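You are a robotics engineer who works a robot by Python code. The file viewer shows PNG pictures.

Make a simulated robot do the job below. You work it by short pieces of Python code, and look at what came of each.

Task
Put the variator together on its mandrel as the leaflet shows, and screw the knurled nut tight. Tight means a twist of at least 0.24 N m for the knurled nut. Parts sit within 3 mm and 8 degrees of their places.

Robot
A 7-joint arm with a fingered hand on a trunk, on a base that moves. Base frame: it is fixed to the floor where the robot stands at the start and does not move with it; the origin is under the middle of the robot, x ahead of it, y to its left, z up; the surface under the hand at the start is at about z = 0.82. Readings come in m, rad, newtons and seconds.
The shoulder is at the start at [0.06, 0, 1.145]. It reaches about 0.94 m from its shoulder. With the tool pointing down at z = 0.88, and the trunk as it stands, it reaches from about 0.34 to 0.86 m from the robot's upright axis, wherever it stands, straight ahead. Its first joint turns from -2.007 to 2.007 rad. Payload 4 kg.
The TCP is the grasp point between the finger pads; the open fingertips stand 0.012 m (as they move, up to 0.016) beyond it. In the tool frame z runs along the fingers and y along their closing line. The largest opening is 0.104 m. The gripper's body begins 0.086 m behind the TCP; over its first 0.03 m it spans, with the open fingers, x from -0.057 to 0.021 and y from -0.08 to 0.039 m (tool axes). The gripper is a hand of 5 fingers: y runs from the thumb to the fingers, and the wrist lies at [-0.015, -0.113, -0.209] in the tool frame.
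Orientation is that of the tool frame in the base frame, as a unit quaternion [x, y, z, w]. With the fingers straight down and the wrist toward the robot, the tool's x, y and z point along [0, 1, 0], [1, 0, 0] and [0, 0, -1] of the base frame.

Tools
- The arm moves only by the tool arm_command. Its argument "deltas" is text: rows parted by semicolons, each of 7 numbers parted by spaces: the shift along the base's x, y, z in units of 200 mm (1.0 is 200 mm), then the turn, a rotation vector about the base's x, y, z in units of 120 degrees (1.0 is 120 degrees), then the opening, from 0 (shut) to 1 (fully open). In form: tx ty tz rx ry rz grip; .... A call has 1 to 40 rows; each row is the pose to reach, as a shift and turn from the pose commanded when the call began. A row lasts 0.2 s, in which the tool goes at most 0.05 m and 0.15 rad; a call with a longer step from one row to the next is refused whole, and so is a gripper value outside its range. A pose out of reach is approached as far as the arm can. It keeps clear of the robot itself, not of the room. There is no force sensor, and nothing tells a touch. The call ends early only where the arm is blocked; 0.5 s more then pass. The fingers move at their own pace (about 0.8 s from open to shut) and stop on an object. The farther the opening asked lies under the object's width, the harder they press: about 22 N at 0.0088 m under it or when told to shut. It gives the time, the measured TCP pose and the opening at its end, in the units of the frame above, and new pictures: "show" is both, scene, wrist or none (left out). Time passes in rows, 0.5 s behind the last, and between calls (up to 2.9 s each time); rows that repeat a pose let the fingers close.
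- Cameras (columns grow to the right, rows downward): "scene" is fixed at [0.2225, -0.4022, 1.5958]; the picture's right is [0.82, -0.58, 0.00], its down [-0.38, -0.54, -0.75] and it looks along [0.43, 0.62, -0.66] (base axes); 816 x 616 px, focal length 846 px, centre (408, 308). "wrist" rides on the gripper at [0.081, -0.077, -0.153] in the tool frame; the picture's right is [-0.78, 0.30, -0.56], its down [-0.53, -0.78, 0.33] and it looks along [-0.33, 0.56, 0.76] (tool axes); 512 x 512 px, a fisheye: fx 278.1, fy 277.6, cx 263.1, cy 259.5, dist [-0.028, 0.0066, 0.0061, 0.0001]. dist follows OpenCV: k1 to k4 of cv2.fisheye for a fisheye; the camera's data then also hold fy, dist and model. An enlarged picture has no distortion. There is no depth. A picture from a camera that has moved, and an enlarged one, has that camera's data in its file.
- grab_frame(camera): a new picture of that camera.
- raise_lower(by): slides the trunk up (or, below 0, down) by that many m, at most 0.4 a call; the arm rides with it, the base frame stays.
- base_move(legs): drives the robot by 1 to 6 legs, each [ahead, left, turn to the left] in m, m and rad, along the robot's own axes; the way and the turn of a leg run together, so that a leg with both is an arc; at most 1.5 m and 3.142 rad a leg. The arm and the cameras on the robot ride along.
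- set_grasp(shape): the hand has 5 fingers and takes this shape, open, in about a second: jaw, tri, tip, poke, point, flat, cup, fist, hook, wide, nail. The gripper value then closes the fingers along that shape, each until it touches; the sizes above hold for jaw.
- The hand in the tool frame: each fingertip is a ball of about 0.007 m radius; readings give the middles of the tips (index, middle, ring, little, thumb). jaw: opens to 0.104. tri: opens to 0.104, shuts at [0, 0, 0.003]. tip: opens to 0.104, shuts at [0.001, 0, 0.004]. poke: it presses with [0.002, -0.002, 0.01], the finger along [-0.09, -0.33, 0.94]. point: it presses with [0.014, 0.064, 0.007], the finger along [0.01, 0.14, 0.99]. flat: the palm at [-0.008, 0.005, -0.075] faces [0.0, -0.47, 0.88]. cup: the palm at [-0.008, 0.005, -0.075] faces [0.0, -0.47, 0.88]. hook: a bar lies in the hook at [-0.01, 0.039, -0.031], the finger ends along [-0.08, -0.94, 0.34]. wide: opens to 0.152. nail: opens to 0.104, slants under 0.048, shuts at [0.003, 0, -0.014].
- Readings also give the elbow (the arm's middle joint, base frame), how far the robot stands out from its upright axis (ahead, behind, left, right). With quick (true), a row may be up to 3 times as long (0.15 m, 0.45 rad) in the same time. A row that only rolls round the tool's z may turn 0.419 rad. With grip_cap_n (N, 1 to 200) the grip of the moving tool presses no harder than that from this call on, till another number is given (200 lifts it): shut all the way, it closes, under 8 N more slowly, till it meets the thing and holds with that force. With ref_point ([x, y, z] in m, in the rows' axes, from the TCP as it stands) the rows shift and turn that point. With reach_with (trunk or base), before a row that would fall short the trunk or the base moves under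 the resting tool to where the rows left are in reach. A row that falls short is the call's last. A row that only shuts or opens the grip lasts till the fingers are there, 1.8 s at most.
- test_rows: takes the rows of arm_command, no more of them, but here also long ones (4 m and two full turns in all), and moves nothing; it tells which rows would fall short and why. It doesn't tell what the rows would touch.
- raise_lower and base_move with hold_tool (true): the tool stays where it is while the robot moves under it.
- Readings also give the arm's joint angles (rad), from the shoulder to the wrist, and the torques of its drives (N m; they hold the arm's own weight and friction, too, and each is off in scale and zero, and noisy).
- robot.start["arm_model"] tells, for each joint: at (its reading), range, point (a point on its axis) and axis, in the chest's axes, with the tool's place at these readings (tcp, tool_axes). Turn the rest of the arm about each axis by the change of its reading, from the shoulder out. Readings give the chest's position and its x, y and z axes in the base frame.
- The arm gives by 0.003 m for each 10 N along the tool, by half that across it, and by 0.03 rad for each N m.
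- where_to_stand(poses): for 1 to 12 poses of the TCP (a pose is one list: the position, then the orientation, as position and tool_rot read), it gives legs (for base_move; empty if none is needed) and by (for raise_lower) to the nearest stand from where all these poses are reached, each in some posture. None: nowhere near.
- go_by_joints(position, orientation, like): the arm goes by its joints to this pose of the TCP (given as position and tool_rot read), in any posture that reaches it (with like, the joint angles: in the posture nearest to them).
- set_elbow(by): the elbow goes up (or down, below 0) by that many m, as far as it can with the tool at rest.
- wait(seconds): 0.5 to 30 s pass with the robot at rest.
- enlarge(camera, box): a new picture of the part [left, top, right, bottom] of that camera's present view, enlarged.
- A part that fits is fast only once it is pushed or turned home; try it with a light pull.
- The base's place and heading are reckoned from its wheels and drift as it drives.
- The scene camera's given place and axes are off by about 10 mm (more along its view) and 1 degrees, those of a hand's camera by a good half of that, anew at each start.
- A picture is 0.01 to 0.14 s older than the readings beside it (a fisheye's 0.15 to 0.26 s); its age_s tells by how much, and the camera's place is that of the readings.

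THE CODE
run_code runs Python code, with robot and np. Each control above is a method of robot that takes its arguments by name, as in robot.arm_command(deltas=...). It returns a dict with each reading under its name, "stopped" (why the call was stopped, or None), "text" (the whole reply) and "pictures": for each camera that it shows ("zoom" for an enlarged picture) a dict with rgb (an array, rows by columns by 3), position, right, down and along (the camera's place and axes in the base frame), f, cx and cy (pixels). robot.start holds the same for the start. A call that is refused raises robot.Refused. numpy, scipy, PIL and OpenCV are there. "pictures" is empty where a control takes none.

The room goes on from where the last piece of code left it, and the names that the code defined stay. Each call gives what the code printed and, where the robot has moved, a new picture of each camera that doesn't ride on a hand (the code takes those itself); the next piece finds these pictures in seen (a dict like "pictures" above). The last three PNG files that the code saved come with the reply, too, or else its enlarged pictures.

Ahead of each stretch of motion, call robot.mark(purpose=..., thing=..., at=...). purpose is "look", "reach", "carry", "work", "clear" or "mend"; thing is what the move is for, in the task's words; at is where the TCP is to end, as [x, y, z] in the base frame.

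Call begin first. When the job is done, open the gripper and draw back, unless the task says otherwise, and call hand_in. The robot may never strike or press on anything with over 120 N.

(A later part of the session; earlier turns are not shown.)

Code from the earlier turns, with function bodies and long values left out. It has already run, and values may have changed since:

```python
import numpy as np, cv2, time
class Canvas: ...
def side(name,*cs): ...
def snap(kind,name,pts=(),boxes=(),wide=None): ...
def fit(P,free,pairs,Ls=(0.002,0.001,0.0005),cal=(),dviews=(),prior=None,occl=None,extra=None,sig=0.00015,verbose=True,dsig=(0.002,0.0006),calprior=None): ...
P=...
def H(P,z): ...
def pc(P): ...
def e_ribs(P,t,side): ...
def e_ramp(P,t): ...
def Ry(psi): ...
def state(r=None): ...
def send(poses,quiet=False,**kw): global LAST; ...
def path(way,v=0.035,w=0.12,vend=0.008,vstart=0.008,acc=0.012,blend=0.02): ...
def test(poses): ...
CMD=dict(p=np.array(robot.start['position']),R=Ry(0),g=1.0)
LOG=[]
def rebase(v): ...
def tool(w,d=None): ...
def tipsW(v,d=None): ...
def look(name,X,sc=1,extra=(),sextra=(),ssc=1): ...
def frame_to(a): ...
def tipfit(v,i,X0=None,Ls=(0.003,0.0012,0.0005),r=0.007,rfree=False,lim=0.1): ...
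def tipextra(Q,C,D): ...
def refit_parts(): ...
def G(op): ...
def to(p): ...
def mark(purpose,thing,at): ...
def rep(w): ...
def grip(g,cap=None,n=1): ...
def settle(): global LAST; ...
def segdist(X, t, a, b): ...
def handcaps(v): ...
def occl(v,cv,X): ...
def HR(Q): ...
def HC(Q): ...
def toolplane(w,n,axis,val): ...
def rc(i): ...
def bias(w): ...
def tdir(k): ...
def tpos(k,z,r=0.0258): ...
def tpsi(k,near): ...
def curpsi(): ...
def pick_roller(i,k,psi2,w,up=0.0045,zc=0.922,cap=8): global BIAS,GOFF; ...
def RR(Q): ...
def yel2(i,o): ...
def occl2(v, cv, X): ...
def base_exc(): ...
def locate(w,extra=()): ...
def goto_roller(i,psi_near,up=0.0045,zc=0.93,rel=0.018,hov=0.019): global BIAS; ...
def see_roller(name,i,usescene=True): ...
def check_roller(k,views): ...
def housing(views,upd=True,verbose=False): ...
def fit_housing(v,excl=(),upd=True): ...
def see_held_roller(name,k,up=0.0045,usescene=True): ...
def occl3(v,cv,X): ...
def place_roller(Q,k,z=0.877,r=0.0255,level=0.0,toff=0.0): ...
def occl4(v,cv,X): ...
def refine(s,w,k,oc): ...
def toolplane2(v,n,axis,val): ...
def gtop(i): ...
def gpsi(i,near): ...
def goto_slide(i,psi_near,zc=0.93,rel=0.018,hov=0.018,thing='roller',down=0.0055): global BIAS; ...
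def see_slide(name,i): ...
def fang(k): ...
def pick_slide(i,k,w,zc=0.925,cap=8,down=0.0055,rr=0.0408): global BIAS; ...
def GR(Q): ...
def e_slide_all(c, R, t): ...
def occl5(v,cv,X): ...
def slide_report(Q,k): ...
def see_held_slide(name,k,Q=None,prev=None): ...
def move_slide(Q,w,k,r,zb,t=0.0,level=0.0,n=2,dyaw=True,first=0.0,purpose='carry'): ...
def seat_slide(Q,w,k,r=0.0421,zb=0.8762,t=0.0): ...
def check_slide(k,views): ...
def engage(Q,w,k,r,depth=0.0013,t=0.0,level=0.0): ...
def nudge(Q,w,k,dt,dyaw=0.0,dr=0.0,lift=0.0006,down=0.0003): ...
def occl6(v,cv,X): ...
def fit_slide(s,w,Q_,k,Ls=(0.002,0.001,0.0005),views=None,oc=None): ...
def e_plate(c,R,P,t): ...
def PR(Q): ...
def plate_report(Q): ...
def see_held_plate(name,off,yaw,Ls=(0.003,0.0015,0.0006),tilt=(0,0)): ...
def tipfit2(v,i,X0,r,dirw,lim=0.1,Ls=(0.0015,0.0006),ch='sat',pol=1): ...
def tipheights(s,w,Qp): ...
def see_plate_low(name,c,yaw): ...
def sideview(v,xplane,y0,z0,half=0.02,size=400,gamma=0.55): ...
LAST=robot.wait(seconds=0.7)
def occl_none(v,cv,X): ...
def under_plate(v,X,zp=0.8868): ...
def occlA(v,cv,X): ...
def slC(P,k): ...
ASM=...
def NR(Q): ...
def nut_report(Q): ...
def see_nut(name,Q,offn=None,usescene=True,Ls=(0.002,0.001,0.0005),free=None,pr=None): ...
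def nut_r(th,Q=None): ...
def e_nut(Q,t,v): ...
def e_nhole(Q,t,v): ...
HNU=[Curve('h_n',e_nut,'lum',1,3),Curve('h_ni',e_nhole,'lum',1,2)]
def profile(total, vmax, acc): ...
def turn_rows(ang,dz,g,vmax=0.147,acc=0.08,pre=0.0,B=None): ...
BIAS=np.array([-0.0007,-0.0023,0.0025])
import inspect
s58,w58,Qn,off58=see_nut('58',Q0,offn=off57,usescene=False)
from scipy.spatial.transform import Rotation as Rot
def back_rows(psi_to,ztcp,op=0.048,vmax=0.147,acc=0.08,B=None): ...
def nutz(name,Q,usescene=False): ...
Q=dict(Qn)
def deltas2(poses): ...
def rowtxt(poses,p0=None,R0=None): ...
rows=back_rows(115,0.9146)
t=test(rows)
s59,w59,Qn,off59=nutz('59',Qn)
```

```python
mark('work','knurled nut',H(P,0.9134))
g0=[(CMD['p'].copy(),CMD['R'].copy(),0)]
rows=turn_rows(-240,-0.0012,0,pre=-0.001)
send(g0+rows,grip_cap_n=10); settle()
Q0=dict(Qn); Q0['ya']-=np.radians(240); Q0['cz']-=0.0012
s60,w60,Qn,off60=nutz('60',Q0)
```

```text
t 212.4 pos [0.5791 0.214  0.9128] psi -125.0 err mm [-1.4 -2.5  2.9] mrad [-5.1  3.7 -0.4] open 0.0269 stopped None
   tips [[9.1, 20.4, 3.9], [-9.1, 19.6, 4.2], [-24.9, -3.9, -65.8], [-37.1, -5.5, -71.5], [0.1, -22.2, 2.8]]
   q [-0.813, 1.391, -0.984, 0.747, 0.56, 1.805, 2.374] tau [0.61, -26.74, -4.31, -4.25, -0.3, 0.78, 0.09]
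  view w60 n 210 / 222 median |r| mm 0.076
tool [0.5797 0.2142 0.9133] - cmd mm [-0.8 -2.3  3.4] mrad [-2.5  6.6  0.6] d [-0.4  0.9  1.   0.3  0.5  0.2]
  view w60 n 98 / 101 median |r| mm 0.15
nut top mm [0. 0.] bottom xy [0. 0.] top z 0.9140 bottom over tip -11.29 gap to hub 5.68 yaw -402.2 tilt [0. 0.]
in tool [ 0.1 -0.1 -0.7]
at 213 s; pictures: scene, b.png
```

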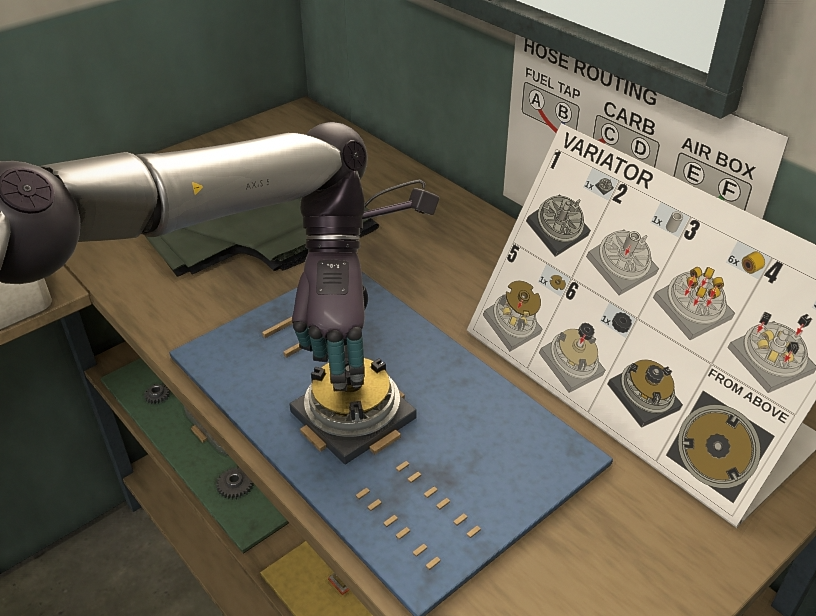

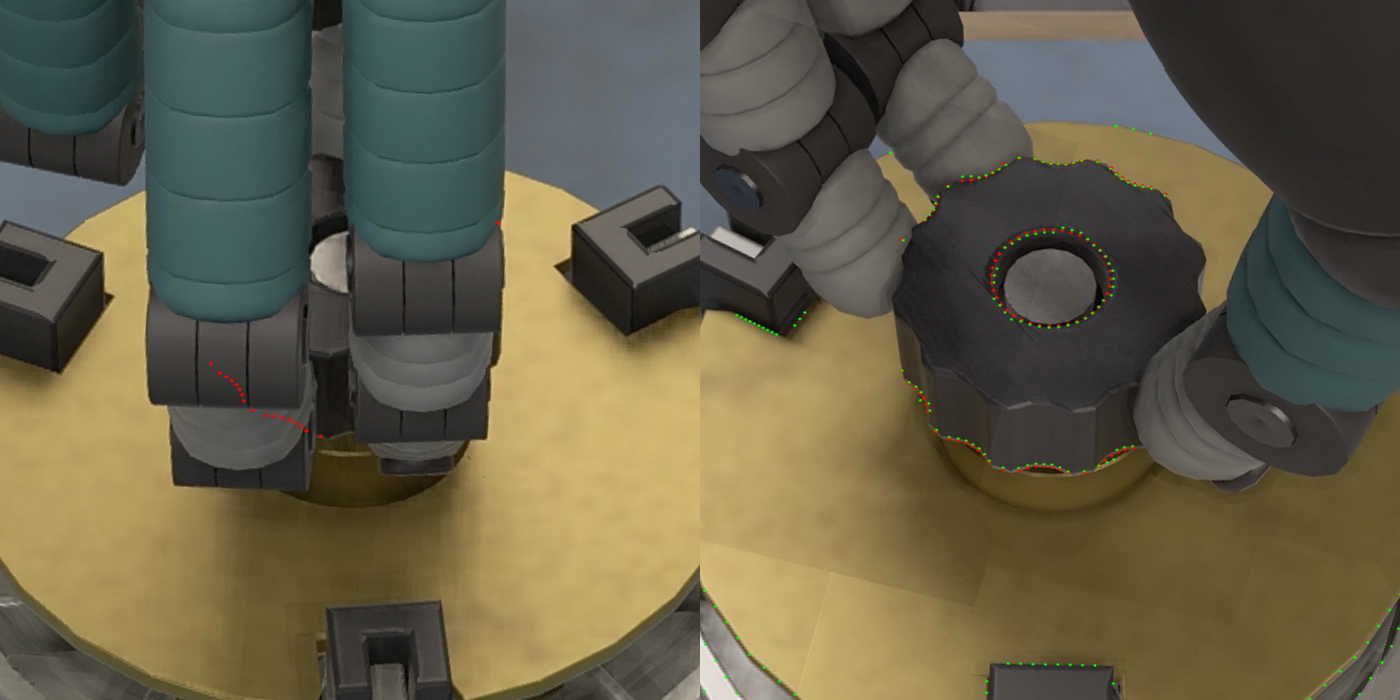

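```python
def cycle(name,Q,ang=240,adv=0.00133,cap=10,psi0=115):
    z=Q['cz']
    rows=back_rows(psi0,z-0.0006)
    mark('reach','knurled nut',rows[-1][0]+BIAS)
    send([(CMD['p'],CMD['R'],G(0.048))]+rows,quiet=True)
    dz=-adv*ang/240
    mark('work','knurled nut',H(P,z-0.0006+dz))
    send([(CMD['p'].copy(),CMD['R'].copy(),0)]+turn_rows(-ang,dz,0,pre=-0.0005),grip_cap_n=cap); settle()
    Q0=dict(Q); Q0['ya']-=np.radians(ang); Q0['cz']+=dz
    return nutz(name,Q0)
s61,w61,Qn,off61=cycle('61',Qn)
if abs(Qn['cz']-0.9127)<0.0005:
    s62,w62,Qn,off62=cycle('62',Qn)
```

```text
t 228.1 pos [0.5783 0.2139 0.9118] psi -124.8 err mm [-2.2 -2.6  2.7] mrad [1.2 3.8 3.4] open 0.0265 stopped None
   tips [[9.1, 19.3, 4.2], [-8.8, 19.2, 4.0], [-24.6, -4.0, -66.3], [-37.1, -5.0, -70.0], [1.4, -22.3, 4.0]]
   q [-0.813, 1.391, -0.979, 0.752, 0.557, 1.798, 2.372] tau [0.76, -25.91, -4.33, -4.33, -0.39, 0.85, 0.09]
  view w61 n 210 / 220 median |r| mm 0.078
tool [0.5796 0.2139 0.9119] - cmd mm [-0.9 -2.6  2.8] mrad [0.8 6.6 3.8] d [-0.8  0.6  0.8  0.7  0.   0.6]
  view w61 n 94 / 98 median |r| mm 0.124
nut top mm [0. 0.] bottom xy [0. 0.] top z 0.9130 bottom over tip -12.30 gap to hub 4.67 yaw -642.1 tilt [0. 0.]
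in tool [-0.  -0.4 -1.1]
t 243.8 pos [0.5799 0.2139 0.9113] psi -124.9 err mm [-0.6 -2.6  3.2] mrad [-0.6 -1.9  1.5] open 0.0262 stopped None
   tips [[8.4, 18.9, 3.9], [-8.3, 18.6, 3.7], [-24.4, -5.1, -66.9], [-37.0, -6.0, -69.5], [-0.5, -21.5, 2.6]]
   q [-0.817, 1.4, -0.991, 0.75, 0.569, 1.792, 2.374] tau [-0.18, -28.01, -3.91, -4.71, 0.23, 0.13, 0.11]
  view w62 n 215 / 228 median |r| mm 0.076
tool [0.5801 0.2136 0.9111] - cmd mm [-0.4 -2.9  3. ] mrad [-1.4  1.9  0.8] d [0.2 1.1 1.9 0.4 0.  0.2]
  view w62 n 92 / 97 median |r| mm 0.127
nut top mm [0. 0.] bottom xy [0. 0.] top z 0.9118 bottom over tip -13.48 gap to hub 3.49 yaw -881.4 tilt [0. 0.]
in tool [-0.6 -0.3 -0.8]
at 244 s; pictures: scene, b.png
```

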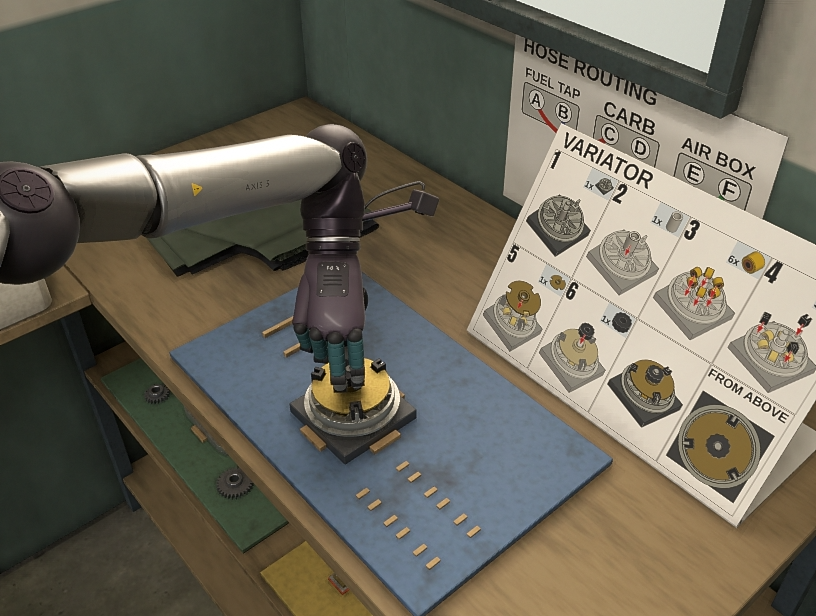

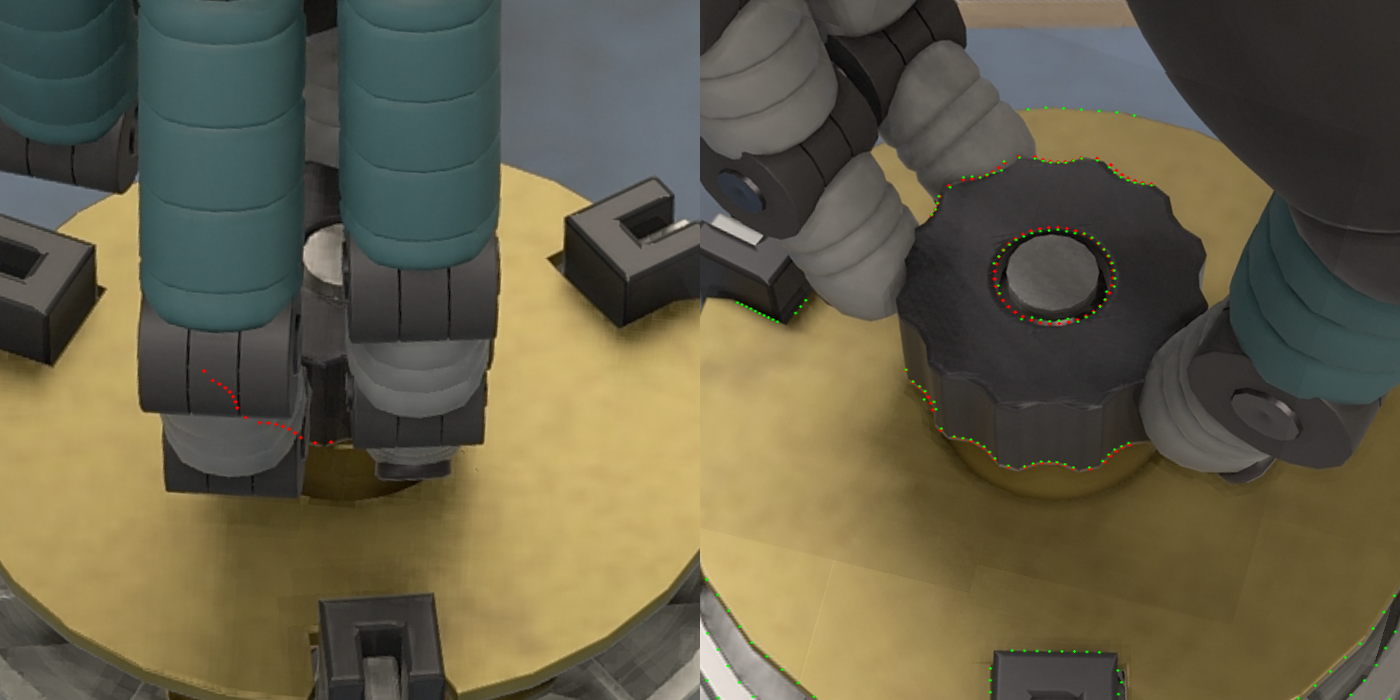

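```python
def cycle(name,Q,ang=240,adv=0.00117,cap=10,psi0=115,op=0.046,dzt=-0.0003):
    z=Q['cz']
    rows=back_rows(psi0,z+dzt,op=op)
    mark('reach','knurled nut',rows[-1][0]+BIAS)
    send([(CMD['p'],CMD['R'],G(op))]+rows,quiet=True)
    dz=-adv*ang/240
    mark('work','knurled nut',H(P,z+dzt+dz))
    send([(CMD['p'].copy(),CMD['R'].copy(),0)]+turn_rows(-ang,dz,0,pre=-0.0003),grip_cap_n=cap); settle()
    Q0=dict(Q); Q0['ya']-=np.radians(ang); Q0['cz']+=dz
    return nutz(name,Q0)
s63,w63,Qn,off63=cycle('63',Qn)
if abs(Qn['cz']-0.9106)<0.0005:
    s64,w64,Qn,off64=cycle('64',Qn)
```

```text
t 259.2 pos [0.5786 0.2138 0.9108] psi -124.9 err mm [-1.9 -2.7  3.2] mrad [-3.8  1.2  1.5] open 0.0264 stopped None
   tips [[7.9, 18.9, 3.5], [-8.4, 18.6, 4.0], [-25.3, -5.5, -65.4], [-36.4, -5.2, -70.3], [-1.4, -23.1, 2.4]]
   q [-0.815, 1.395, -0.984, 0.75, 0.559, 1.798, 2.375] tau [-0.49, -28.64, -4.31, -5.86, 0.16, 0.49, 0.08]
  view w63 n 215 / 225 median |r| mm 0.084
tool [0.5798 0.2133 0.9107] - cmd mm [-0.7 -3.2  3.1] mrad [-2.8  2.7  2.9] d [-1.1  1.2  2.   0.9 -0.2  0.3]
  view w63 n 87 / 96 median |r| mm 0.141
nut top mm [0. 0.] bottom xy [0. 0.] top z 0.9108 bottom over tip -14.48 gap to hub 2.50 yaw -1118.6 tilt [0. 0.]
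in tool [-0.5 -0.7 -0.2]
t 274.7 pos [0.5783 0.2146 0.9089] psi -125.2 err mm [-2.2 -1.9  2.3] mrad [-6.9 -2.  -2.9] open 0.0277 stopped None
   tips [[9.0, 19.8, 3.5], [-10.2, 18.7, 3.6], [-25.8, -3.7, -65.2], [-35.9, -5.2, -71.3], [-0.1, -21.7, 2.3]]
   q [-0.81, 1.395, -0.965, 0.745, 0.546, 1.791, 2.389] tau [0.01, -27.18, -4.69, -5.14, -0.1, 0.14, 0.1]
  view w64 n 217 / 226 median |r| mm 0.079
tool [0.5801 0.2138 0.909 ] - cmd mm [-0.4 -2.7  2.4] mrad [-5.4  0.6 -0.9] d [ 0.6  0.4  2.   0.6 -0.1 -0.3]
  view w64 n 81 / 96 median |r| mm 0.112
nut top mm [0. 0.] bottom xy [0. 0.] top z 0.9097 bottom over tip -15.67 gap to hub 1.30 yaw -1360.1 tilt [0. 0.]
in tool [-0.4 -0.2 -0.7]
at 275 s; pictures: scene, b.png
```

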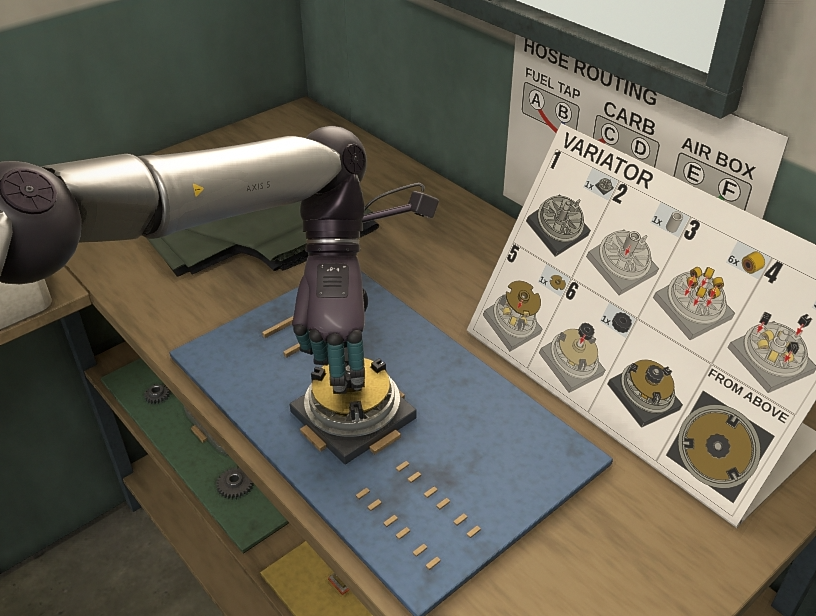

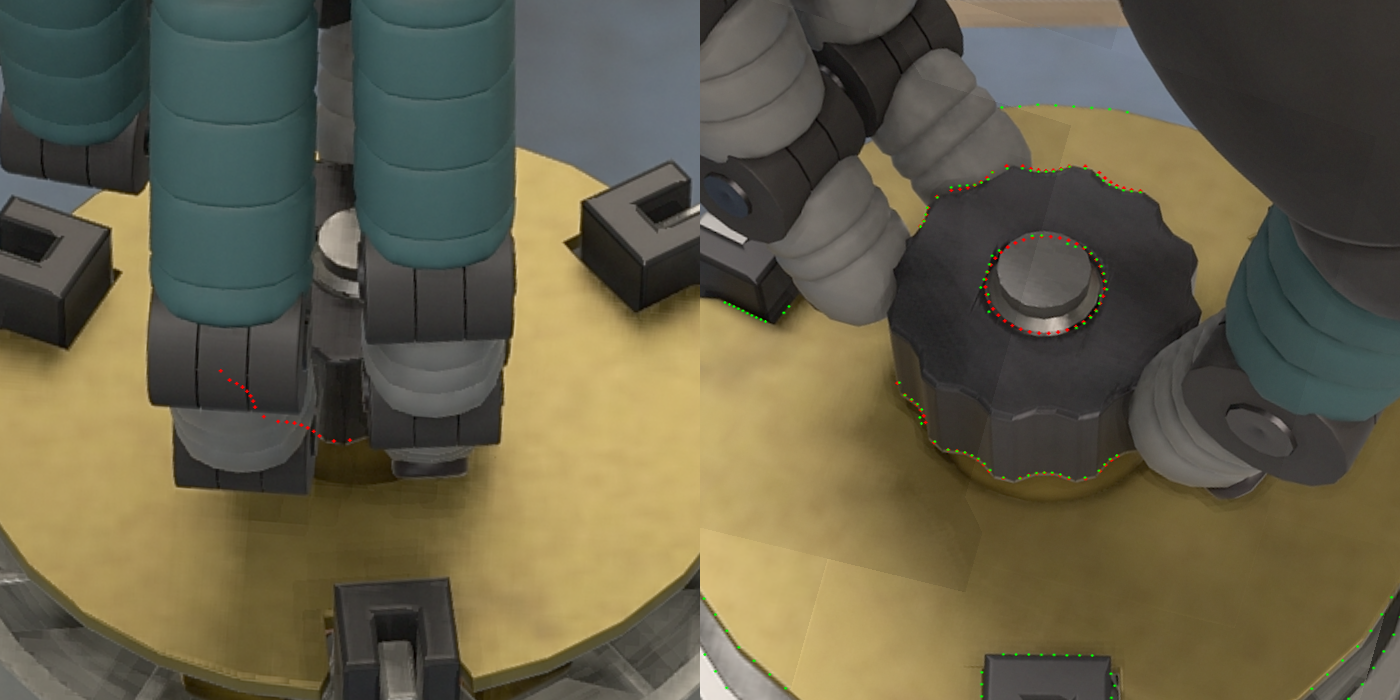

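```python
z=0.9095
rows=back_rows(120,z-0.0004,op=0.046)
mark('reach','knurled nut',rows[-1][0]+BIAS)
send([(CMD['p'],CMD['R'],G(0.046))]+rows,quiet=True)
mark('work','knurled nut',H(P,z-0.0012))
send([(CMD['p'].copy(),CMD['R'].copy(),0)]+turn_rows(-160,-0.0008,0,pre=-0.0003),grip_cap_n=14); settle()
Q0=dict(Qn); Q0['ya']-=np.radians(160); Q0['cz']=z-0.0008
s65,w65,Qn,off65=nutz('65',Q0,usescene=True)
print(LAST['joint torques'], 'nut-hand angle', np.degrees(Qn['ya'])-curpsi())
```

```text
t 288.4 pos [0.5792 0.2134 0.908 ] psi -40.2 err mm [-1.3 -3.1  2.5] mrad [ 2.5 -5.4 -3.5] open 0.0247 stopped None
   tips [[9.8, 18.5, 3.5], [-9.0, 19.8, 4.7], [-25.3, -4.0, -65.9], [-36.4, -6.0, -71.2], [-1.1, -21.1, 3.6]]
   q [-1.152, 1.094, -0.895, 1.541, 0.241, 0.583, 1.201] tau [-0.74, -22.51, -7.56, -7.32, -0.08, -0.75, 0.22]
  view w65 n 206 / 217 median |r| mm 0.077
tool [0.5799 0.2142 0.908 ] - cmd mm [-0.6 -2.3  2.5] mrad [ 2.6 -5.4 -2.2] d [-0.5 -0.1  1.4 -0.2 -0.   0.2]
  view s65 n 34 / 34 median |r| mm 0.057
  view w65 n 76 / 99 median |r| mm 0.147
nut top mm [0. 0.] bottom xy [0. 0.] top z 0.9088 bottom over tip -16.49 gap to hub 0.48 yaw -1518.5 tilt [0. 0.]
in tool [-0.1 -0.1 -0.8]
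[-0.23, -22.74, -7.14, -6.85, -0.21, -0.91, 0.14] nut-hand angle -1478.4666933775377
at 289 s; pictures: scene, b.png
```

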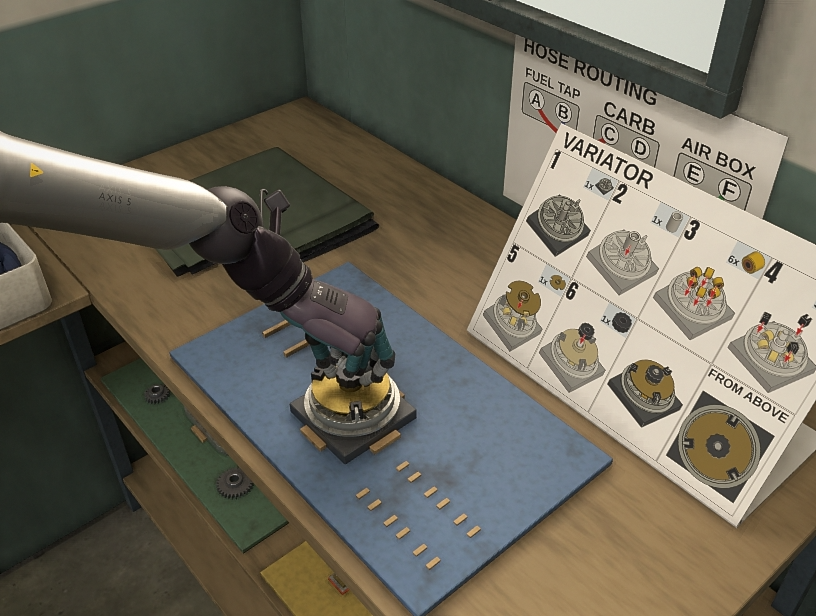

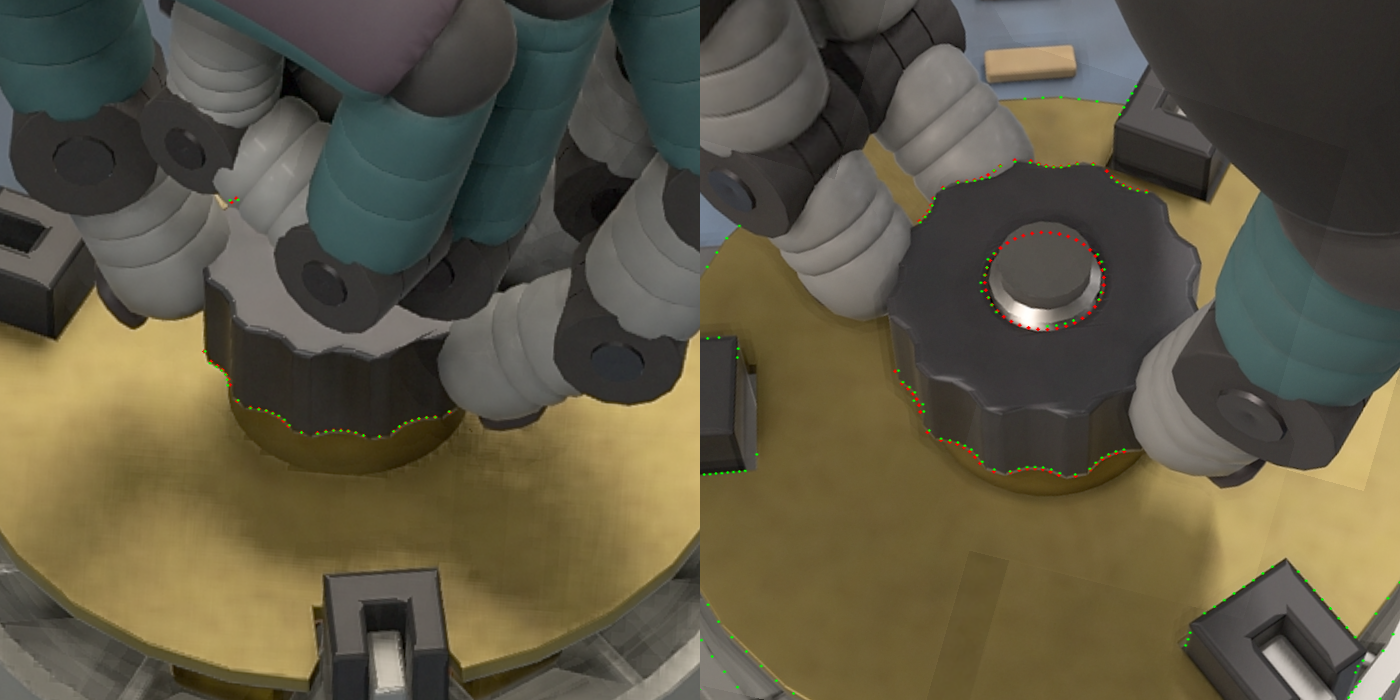

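```python
def step(name,Q,ang,dz=None,cap=None,usescene=False,vmax=0.147):
    dz=-0.00175*ang/360 if dz is None else dz
    rel0=np.degrees(Q['ya'])-curpsi()
    kw={} if cap is None else dict(grip_cap_n=cap)
    send(turn_rows(-ang,dz,0,vmax=vmax),**kw); t1=LAST['joint torques']; settle()
    Q0=dict(Q); Q0['ya']-=np.radians(ang); Q0['cz']+=dz
    out=nutz(name,Q0,usescene=usescene)
    print('tau',t1,LAST['joint torques'],'lag of nut behind hand (mod 30)',round(((np.degrees(out[2]['ya'])-curpsi()-rel0)+10)%30-10,1))
    return out
mark('work','knurled nut',H(P,0.9078))
s66,w66,Qn,off66=step('66',Qn,50)
```

```text
t 290.7 pos [0.5793 0.2136 0.9077] psi -89.7 err mm [-1.2 -2.9  2.4] mrad [ 2. -6.  6.] open 0.0248 stopped None
   tips [[9.8, 18.5, 3.5], [-8.4, 18.9, 3.3], [-25.3, -4.0, -65.9], [-36.4, -6.0, -71.2], [-1.6, -20.5, 3.3]]
   q [-1.028, 1.307, -1.0, 1.091, 0.387, 1.351, 1.868] tau [0.89, -26.31, -7.31, -4.95, -0.91, 0.04, 0.16]
  view w66 n 176 / 187 median |r| mm 0.126
tool [0.58   0.2143 0.9081] - cmd mm [-0.5 -2.2  2.8] mrad [1.5 0.3 2.8] d [ 1.2  0.1  2.1 -0.1  0.7  0.7]
  view w66 n 79 / 99 median |r| mm 0.161
nut top mm [0. 0.] bottom xy [0. 0.] top z 0.9089 bottom over tip -16.47 gap to hub 0.51 yaw -1565.1 tilt [0. 0.]
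in tool [-0.2  0.1 -0.8]
tau [0.89, -26.31, -7.31, -4.95, -0.91, 0.04, 0.16] [0.82, -24.33, -7.14, -5.49, -0.59, -0.12, 0.25] lag of nut behind hand (mod 30) 3.3
at 291 s; pictures: scene, b.png
```

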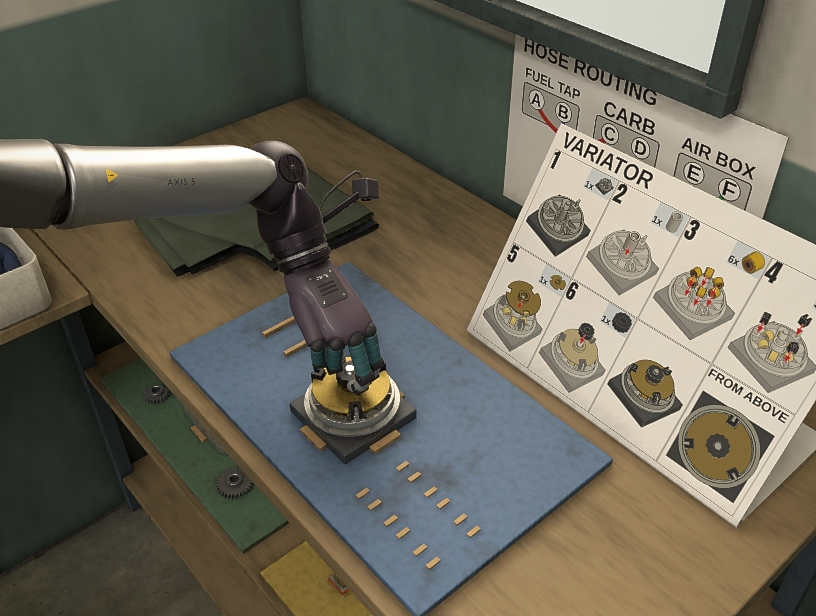

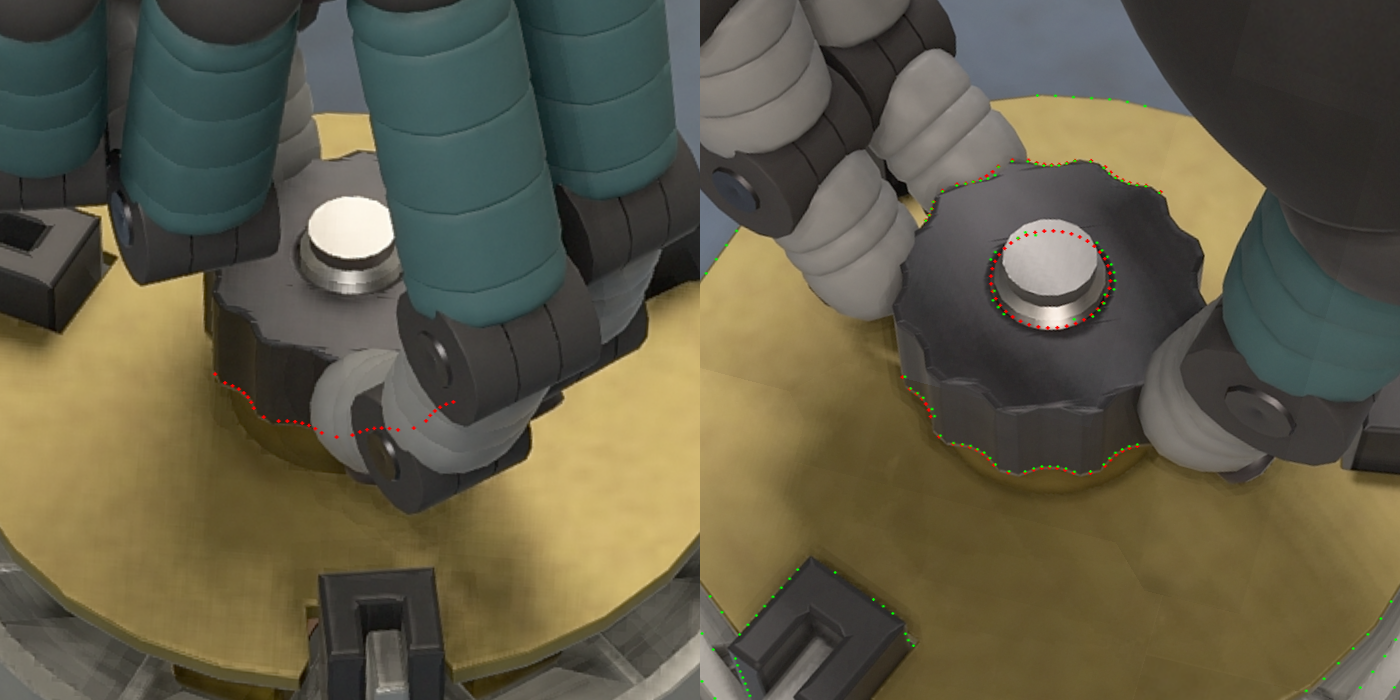

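```python
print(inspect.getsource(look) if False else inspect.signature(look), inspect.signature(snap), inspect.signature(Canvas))
X=H(P,0.865)
def ims(v,half=0.1,size=700,X=X): return Canvas(v,X,half,size,gamma=0.7)
side('a.png',ims(s65),ims(s66))
for v in (s62,s64,s65,s66):
    Pq=dict(P)
    try:
        fit(Pq,['hx','hy','hyaw'],[(v,c) for c in ASM],Ls=(0.002,0.001,0.0005),occl=occlA)
        print(round((Pq['hx']-P['hx'])*1e3,2),round((Pq['hy']-P['hy'])*1e3,2),round(np.degrees(Pq['hyaw']-P['hyaw']),2))
    except Exception as e: print(e)
for l in LOG[-16:]:
    try: print(l['joint torques'] if isinstance(l,dict) else l)
    except Exception as e: print(e)
```

```text
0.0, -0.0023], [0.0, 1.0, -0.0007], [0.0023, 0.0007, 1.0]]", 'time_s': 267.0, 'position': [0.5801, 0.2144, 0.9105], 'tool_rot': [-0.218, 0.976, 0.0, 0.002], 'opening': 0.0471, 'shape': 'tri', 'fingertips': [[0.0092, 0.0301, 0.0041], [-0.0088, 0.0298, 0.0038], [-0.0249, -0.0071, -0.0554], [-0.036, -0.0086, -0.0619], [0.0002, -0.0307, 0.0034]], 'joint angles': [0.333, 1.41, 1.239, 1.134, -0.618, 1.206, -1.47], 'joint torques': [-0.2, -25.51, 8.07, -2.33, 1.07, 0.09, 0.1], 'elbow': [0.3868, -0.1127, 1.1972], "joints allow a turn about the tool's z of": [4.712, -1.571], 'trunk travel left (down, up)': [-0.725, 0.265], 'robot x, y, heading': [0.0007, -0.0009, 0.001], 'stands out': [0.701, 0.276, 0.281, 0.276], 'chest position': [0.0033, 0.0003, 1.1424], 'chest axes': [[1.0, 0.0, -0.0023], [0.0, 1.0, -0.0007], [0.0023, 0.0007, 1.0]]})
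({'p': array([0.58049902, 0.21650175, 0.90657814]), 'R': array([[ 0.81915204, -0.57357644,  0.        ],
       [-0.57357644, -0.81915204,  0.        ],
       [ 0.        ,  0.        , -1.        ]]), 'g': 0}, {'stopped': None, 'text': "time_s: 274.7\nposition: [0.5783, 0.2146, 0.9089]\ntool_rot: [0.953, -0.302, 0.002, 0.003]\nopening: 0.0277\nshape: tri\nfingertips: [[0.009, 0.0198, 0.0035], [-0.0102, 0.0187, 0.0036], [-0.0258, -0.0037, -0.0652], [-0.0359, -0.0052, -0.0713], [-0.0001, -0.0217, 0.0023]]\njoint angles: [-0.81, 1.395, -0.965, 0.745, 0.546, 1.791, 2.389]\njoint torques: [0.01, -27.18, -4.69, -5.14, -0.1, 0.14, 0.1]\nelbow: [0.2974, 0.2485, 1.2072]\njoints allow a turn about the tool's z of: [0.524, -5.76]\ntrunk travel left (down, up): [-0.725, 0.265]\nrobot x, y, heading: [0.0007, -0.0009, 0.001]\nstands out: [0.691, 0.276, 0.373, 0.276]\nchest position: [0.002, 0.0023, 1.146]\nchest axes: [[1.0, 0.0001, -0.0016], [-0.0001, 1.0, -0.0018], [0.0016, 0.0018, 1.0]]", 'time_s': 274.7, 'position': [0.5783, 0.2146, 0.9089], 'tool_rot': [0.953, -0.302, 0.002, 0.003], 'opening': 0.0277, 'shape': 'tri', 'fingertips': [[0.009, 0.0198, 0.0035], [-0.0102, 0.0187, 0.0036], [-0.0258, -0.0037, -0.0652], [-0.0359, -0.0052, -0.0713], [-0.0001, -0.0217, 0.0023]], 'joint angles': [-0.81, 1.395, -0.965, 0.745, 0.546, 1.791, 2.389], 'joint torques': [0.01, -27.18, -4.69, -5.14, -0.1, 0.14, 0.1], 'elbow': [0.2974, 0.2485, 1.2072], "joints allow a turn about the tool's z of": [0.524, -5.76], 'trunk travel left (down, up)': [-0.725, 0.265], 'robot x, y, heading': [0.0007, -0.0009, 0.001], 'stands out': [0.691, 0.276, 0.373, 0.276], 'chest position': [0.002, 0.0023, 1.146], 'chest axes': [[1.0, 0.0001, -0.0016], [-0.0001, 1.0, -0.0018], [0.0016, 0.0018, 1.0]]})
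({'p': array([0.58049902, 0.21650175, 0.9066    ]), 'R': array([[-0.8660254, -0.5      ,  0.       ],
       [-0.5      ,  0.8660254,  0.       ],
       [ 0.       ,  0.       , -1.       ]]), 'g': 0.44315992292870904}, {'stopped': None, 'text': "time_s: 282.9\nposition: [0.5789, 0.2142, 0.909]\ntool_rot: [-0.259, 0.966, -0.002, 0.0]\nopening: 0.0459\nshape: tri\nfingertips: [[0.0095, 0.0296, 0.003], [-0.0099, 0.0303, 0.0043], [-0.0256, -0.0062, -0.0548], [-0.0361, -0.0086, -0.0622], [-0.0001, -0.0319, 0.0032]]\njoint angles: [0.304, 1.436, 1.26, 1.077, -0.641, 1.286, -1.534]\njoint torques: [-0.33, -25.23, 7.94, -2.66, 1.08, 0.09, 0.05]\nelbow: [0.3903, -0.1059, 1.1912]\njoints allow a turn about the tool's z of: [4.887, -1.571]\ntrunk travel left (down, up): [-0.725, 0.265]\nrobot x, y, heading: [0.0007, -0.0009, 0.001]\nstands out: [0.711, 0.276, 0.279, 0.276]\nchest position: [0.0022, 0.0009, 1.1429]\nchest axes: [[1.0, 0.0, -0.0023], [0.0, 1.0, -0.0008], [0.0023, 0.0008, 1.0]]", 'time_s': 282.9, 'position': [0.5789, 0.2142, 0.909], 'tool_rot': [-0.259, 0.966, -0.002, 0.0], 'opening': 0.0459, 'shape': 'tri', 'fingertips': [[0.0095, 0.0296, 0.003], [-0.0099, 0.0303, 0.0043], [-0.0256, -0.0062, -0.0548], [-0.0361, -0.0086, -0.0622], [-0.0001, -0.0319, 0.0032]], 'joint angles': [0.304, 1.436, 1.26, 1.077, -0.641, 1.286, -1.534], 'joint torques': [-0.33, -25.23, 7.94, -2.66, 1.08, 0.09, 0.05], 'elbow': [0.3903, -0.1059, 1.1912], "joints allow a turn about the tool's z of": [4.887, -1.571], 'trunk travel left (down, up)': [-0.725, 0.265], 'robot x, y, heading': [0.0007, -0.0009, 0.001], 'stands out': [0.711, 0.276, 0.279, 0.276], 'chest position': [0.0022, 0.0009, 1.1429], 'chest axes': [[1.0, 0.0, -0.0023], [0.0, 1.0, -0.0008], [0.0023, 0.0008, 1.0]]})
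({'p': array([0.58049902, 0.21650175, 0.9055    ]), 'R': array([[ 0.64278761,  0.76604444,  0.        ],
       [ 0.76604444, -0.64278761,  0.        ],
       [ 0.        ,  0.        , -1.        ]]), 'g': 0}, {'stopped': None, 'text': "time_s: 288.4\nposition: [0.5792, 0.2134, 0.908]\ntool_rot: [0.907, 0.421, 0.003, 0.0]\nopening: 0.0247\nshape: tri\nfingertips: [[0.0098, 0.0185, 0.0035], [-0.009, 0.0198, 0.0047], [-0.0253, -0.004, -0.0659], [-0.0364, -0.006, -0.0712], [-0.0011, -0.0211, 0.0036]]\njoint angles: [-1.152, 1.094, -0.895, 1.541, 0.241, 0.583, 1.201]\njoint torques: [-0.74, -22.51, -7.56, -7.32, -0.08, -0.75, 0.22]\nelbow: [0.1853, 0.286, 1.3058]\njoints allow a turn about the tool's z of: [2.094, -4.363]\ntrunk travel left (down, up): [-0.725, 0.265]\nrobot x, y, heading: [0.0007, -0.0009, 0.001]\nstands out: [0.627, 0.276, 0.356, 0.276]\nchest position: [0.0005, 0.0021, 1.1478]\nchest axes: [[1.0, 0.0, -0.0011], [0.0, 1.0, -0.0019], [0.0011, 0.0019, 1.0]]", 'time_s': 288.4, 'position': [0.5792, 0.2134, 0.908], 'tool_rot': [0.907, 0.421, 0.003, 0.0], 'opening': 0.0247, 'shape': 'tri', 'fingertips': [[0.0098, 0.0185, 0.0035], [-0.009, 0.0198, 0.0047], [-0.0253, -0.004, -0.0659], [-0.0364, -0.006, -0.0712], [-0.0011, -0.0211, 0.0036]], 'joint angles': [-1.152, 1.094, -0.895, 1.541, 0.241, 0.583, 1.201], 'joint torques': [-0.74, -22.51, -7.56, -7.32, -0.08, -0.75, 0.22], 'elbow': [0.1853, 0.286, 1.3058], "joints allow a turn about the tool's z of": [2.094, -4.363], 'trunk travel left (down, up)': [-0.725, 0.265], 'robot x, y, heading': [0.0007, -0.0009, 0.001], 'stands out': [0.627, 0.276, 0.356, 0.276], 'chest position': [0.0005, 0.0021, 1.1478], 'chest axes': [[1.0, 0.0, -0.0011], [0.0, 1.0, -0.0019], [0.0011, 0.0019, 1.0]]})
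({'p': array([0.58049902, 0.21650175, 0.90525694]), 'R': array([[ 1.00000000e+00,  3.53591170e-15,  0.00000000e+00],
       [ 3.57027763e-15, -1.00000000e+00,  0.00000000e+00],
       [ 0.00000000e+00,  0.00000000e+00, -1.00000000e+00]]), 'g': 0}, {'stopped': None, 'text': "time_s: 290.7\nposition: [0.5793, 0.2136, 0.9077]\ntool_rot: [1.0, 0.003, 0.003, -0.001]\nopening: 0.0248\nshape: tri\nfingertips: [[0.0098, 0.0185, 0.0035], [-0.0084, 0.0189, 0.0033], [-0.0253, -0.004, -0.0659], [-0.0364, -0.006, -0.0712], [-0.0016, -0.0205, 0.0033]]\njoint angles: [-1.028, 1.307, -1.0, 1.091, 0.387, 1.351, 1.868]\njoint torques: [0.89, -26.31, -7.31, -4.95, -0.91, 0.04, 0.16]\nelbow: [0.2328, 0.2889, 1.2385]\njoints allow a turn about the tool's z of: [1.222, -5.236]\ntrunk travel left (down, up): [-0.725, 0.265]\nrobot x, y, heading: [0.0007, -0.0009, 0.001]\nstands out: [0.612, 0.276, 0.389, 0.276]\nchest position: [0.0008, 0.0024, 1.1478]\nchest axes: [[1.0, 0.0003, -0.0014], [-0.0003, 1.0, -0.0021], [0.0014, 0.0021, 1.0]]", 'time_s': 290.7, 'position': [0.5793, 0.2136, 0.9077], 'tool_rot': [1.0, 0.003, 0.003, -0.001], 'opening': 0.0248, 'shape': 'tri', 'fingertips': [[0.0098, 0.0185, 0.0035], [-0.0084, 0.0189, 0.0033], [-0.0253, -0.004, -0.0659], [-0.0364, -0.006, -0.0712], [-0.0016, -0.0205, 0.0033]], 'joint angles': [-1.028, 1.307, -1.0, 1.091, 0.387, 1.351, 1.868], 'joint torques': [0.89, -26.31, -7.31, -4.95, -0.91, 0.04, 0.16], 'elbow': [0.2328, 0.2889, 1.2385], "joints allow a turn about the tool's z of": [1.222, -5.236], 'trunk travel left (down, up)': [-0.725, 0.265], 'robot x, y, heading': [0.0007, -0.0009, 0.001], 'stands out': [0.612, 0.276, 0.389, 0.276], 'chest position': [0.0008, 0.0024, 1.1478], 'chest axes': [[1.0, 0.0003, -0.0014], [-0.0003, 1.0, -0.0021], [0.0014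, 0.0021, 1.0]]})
at 291 s; pictures: a.png
```

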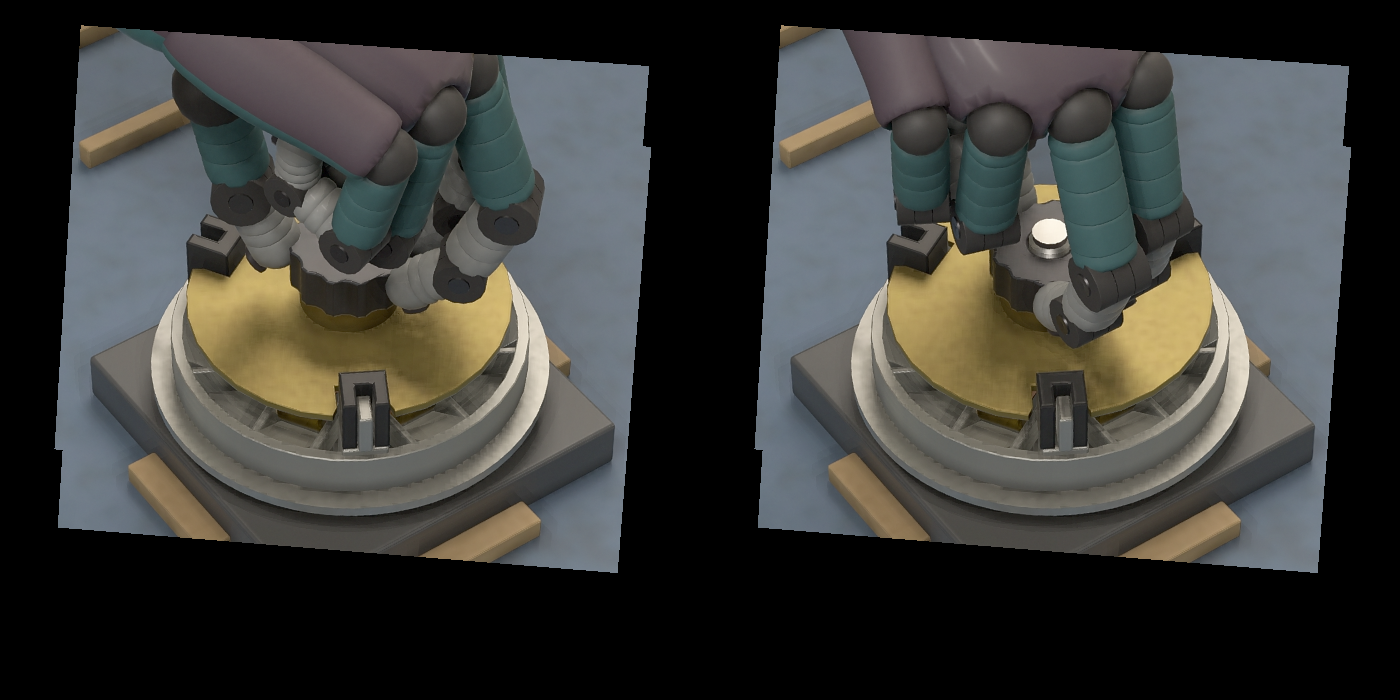

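```python
for v in (s62,s64,s65,s66):
    Pq=dict(P)
    fit(Pq,['hx','hy','hyaw'],[(v,c) for c in ASM],Ls=(0.002,0.001,0.0005),occl=occlA)
    print(round((Pq['hx']-P['hx'])*1e3,2),round((Pq['hy']-P['hy'])*1e3,2),round(np.degrees(Pq['hyaw']-P['hyaw']),2))
X=H(P,0.872)+np.array([-0.018,-0.03,0])
A=Canvas(s65,X,0.055,900,gamma=0.7); B=Canvas(s66,X,0.055,900,gamma=0.7)
A.save('a1.png'); B.save('a2.png')
from PIL import Image
a=np.array(Image.open('a1.png').convert('L')); b=np.array(Image.open('a2.png').convert('L'))
Image.fromarray(np.dstack([a,b,b])).save('a.png')
```

```text
view s62 n 297 / 299 median |r| mm 0.057
0.01 -0.03 -0.04
  view s64 n 293 / 296 median |r| mm 0.052
0.04 -0.02 -0.06
  view s65 n 251 / 269 median |r| mm 0.054
0.07 0.04 -0.07
  view s66 n 241 / 245 median |r| mm 0.082
0.09 -0.0 -0.87
at 291 s; pictures: a1.png, a2.png, a.png
```

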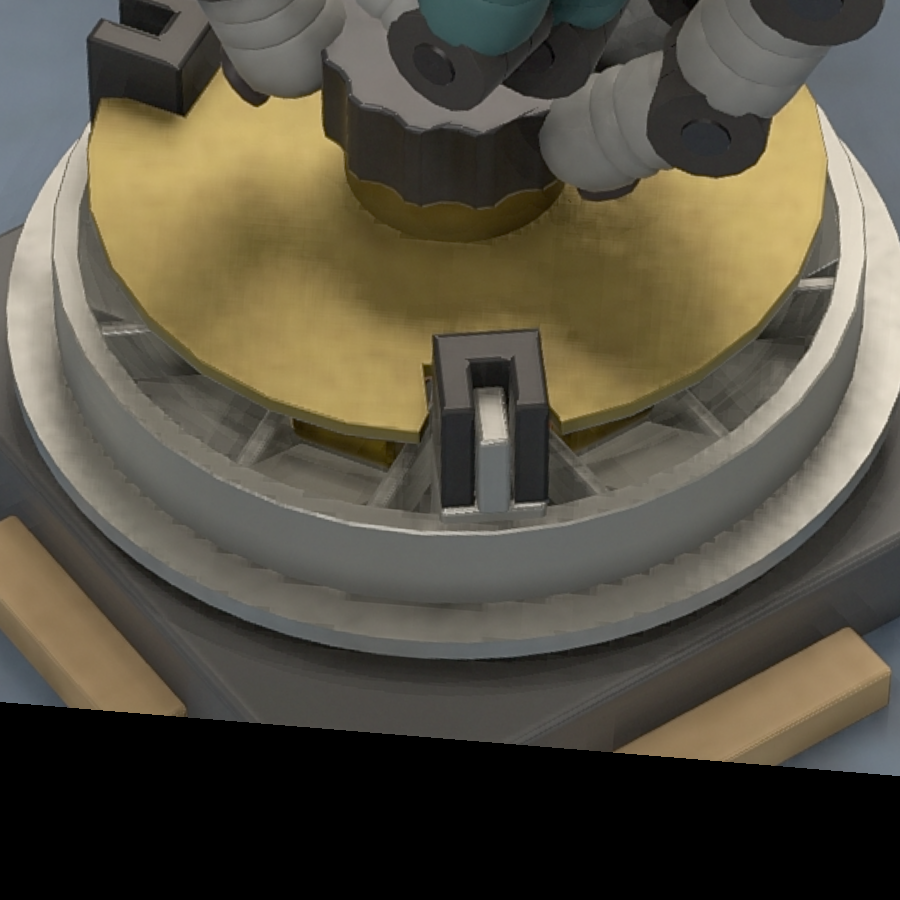

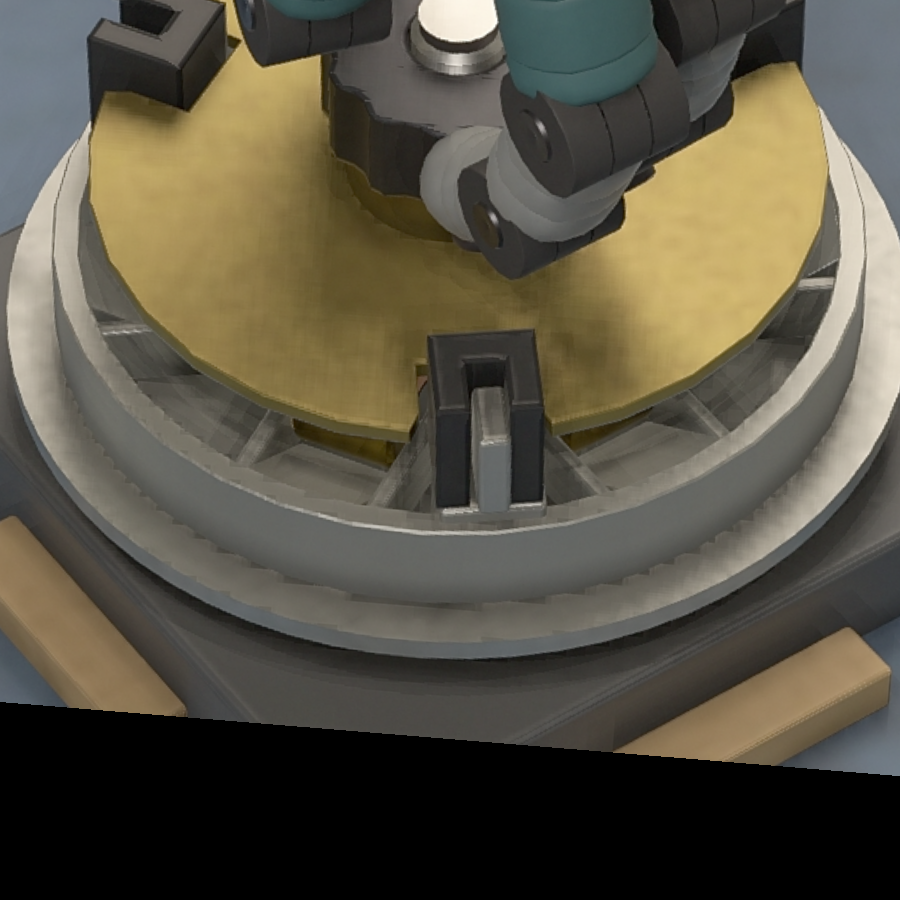

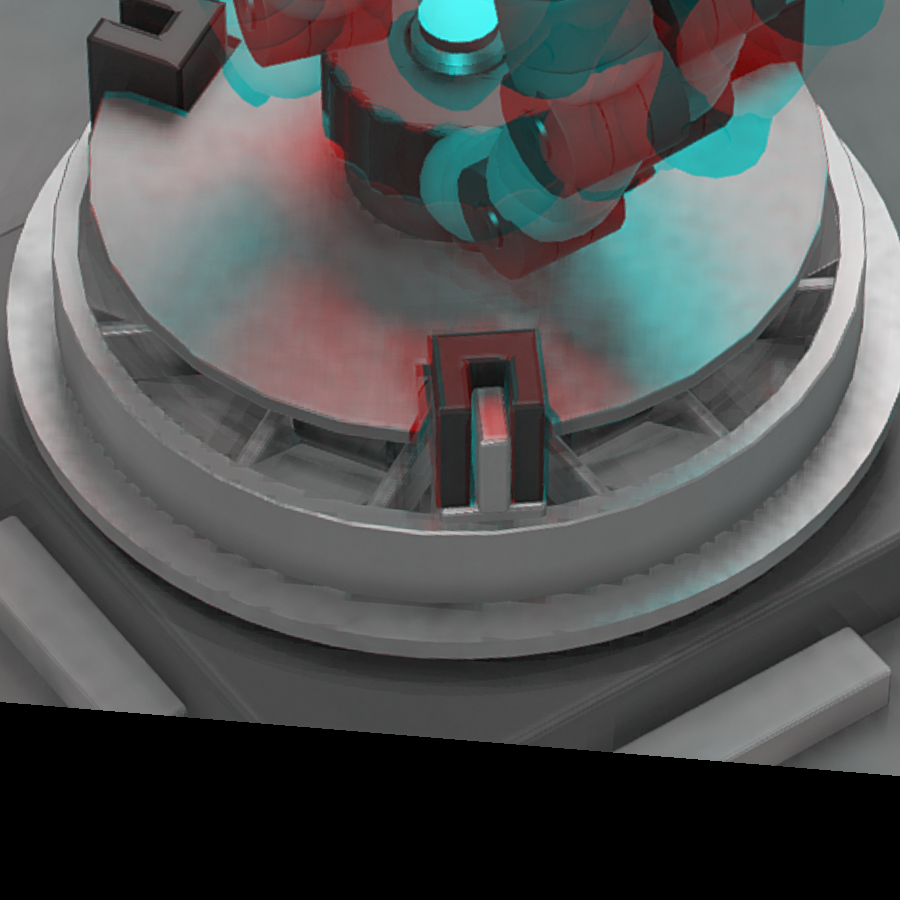

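```python
def readings(n=6):
    # fresh torque readings with the robot at rest (no motion)
    T=[]
    for i in range(n):
        r=robot.grab_frame(camera='wrist')
        if 'joint torques' in r: T.append(r['joint torques'])
    return np.array(T)
T=readings(3); print(T)
P0=dict(P)
mark('work','knurled nut',H(P,0.9078))
s67,w67,Qn,off67=step('67',Qn,15,cap=18,vmax=0.08)
Pq=dict(P); fit(Pq,['hx','hy','hyaw'],[(s67,c) for c in ASM],Ls=(0.002,0.001,0.0005),occl=occlA)
print(round((Pq['hx']-P['hx'])*1e3,2),round((Pq['hy']-P['hy'])*1e3,2),round(np.degrees(Pq['hyaw']-P['hyaw']),2))
```

```text
[]
t 292.6 pos [0.5795 0.2134 0.9077] psi -104.6 err mm [-1.  -3.1  2.5] mrad [-5.9  0.8  7.1] open 0.0239 stopped None
   tips [[8.1, 19.3, 3.9], [-8.4, 18.9, 3.3], [-25.3, -4.0, -65.9], [-36.4, -6.0, -71.2], [-1.2, -20.8, 3.0]]
   q [-0.939, 1.353, -0.993, 0.935, 0.44, 1.559, 2.077] tau [1.46, -26.99, -6.27, -3.44, -0.72, 0.61, 0.12]
  view w67 n 194 / 204 median |r| mm 0.103
tool [0.5803 0.2139 0.9081] - cmd mm [-0.2 -2.6  2.9] mrad [-4.6  1.   9.9] d [1.1 0.5 0.7 0.2 0.2 0.3]
  view w67 n 84 / 101 median |r| mm 0.141
nut top mm [0. 0.] bottom xy [0. 0.] top z 0.9088 bottom over tip -16.51 gap to hub 0.46 yaw -1576.5 tilt [0. 0.]
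in tool [-0.5 -0.1 -0.7]
tau [1.46, -26.99, -6.27, -3.44, -0.72, 0.61, 0.12] [0.88, -26.78, -6.71, -3.66, -0.9, 0.44, 0.19] lag of nut behind hand (mod 30) 3.7
  view s67 n 265 / 274 median |r| mm 0.093
0.11 -0.02 -0.96
at 293 s; pictures: scene, b.png
```

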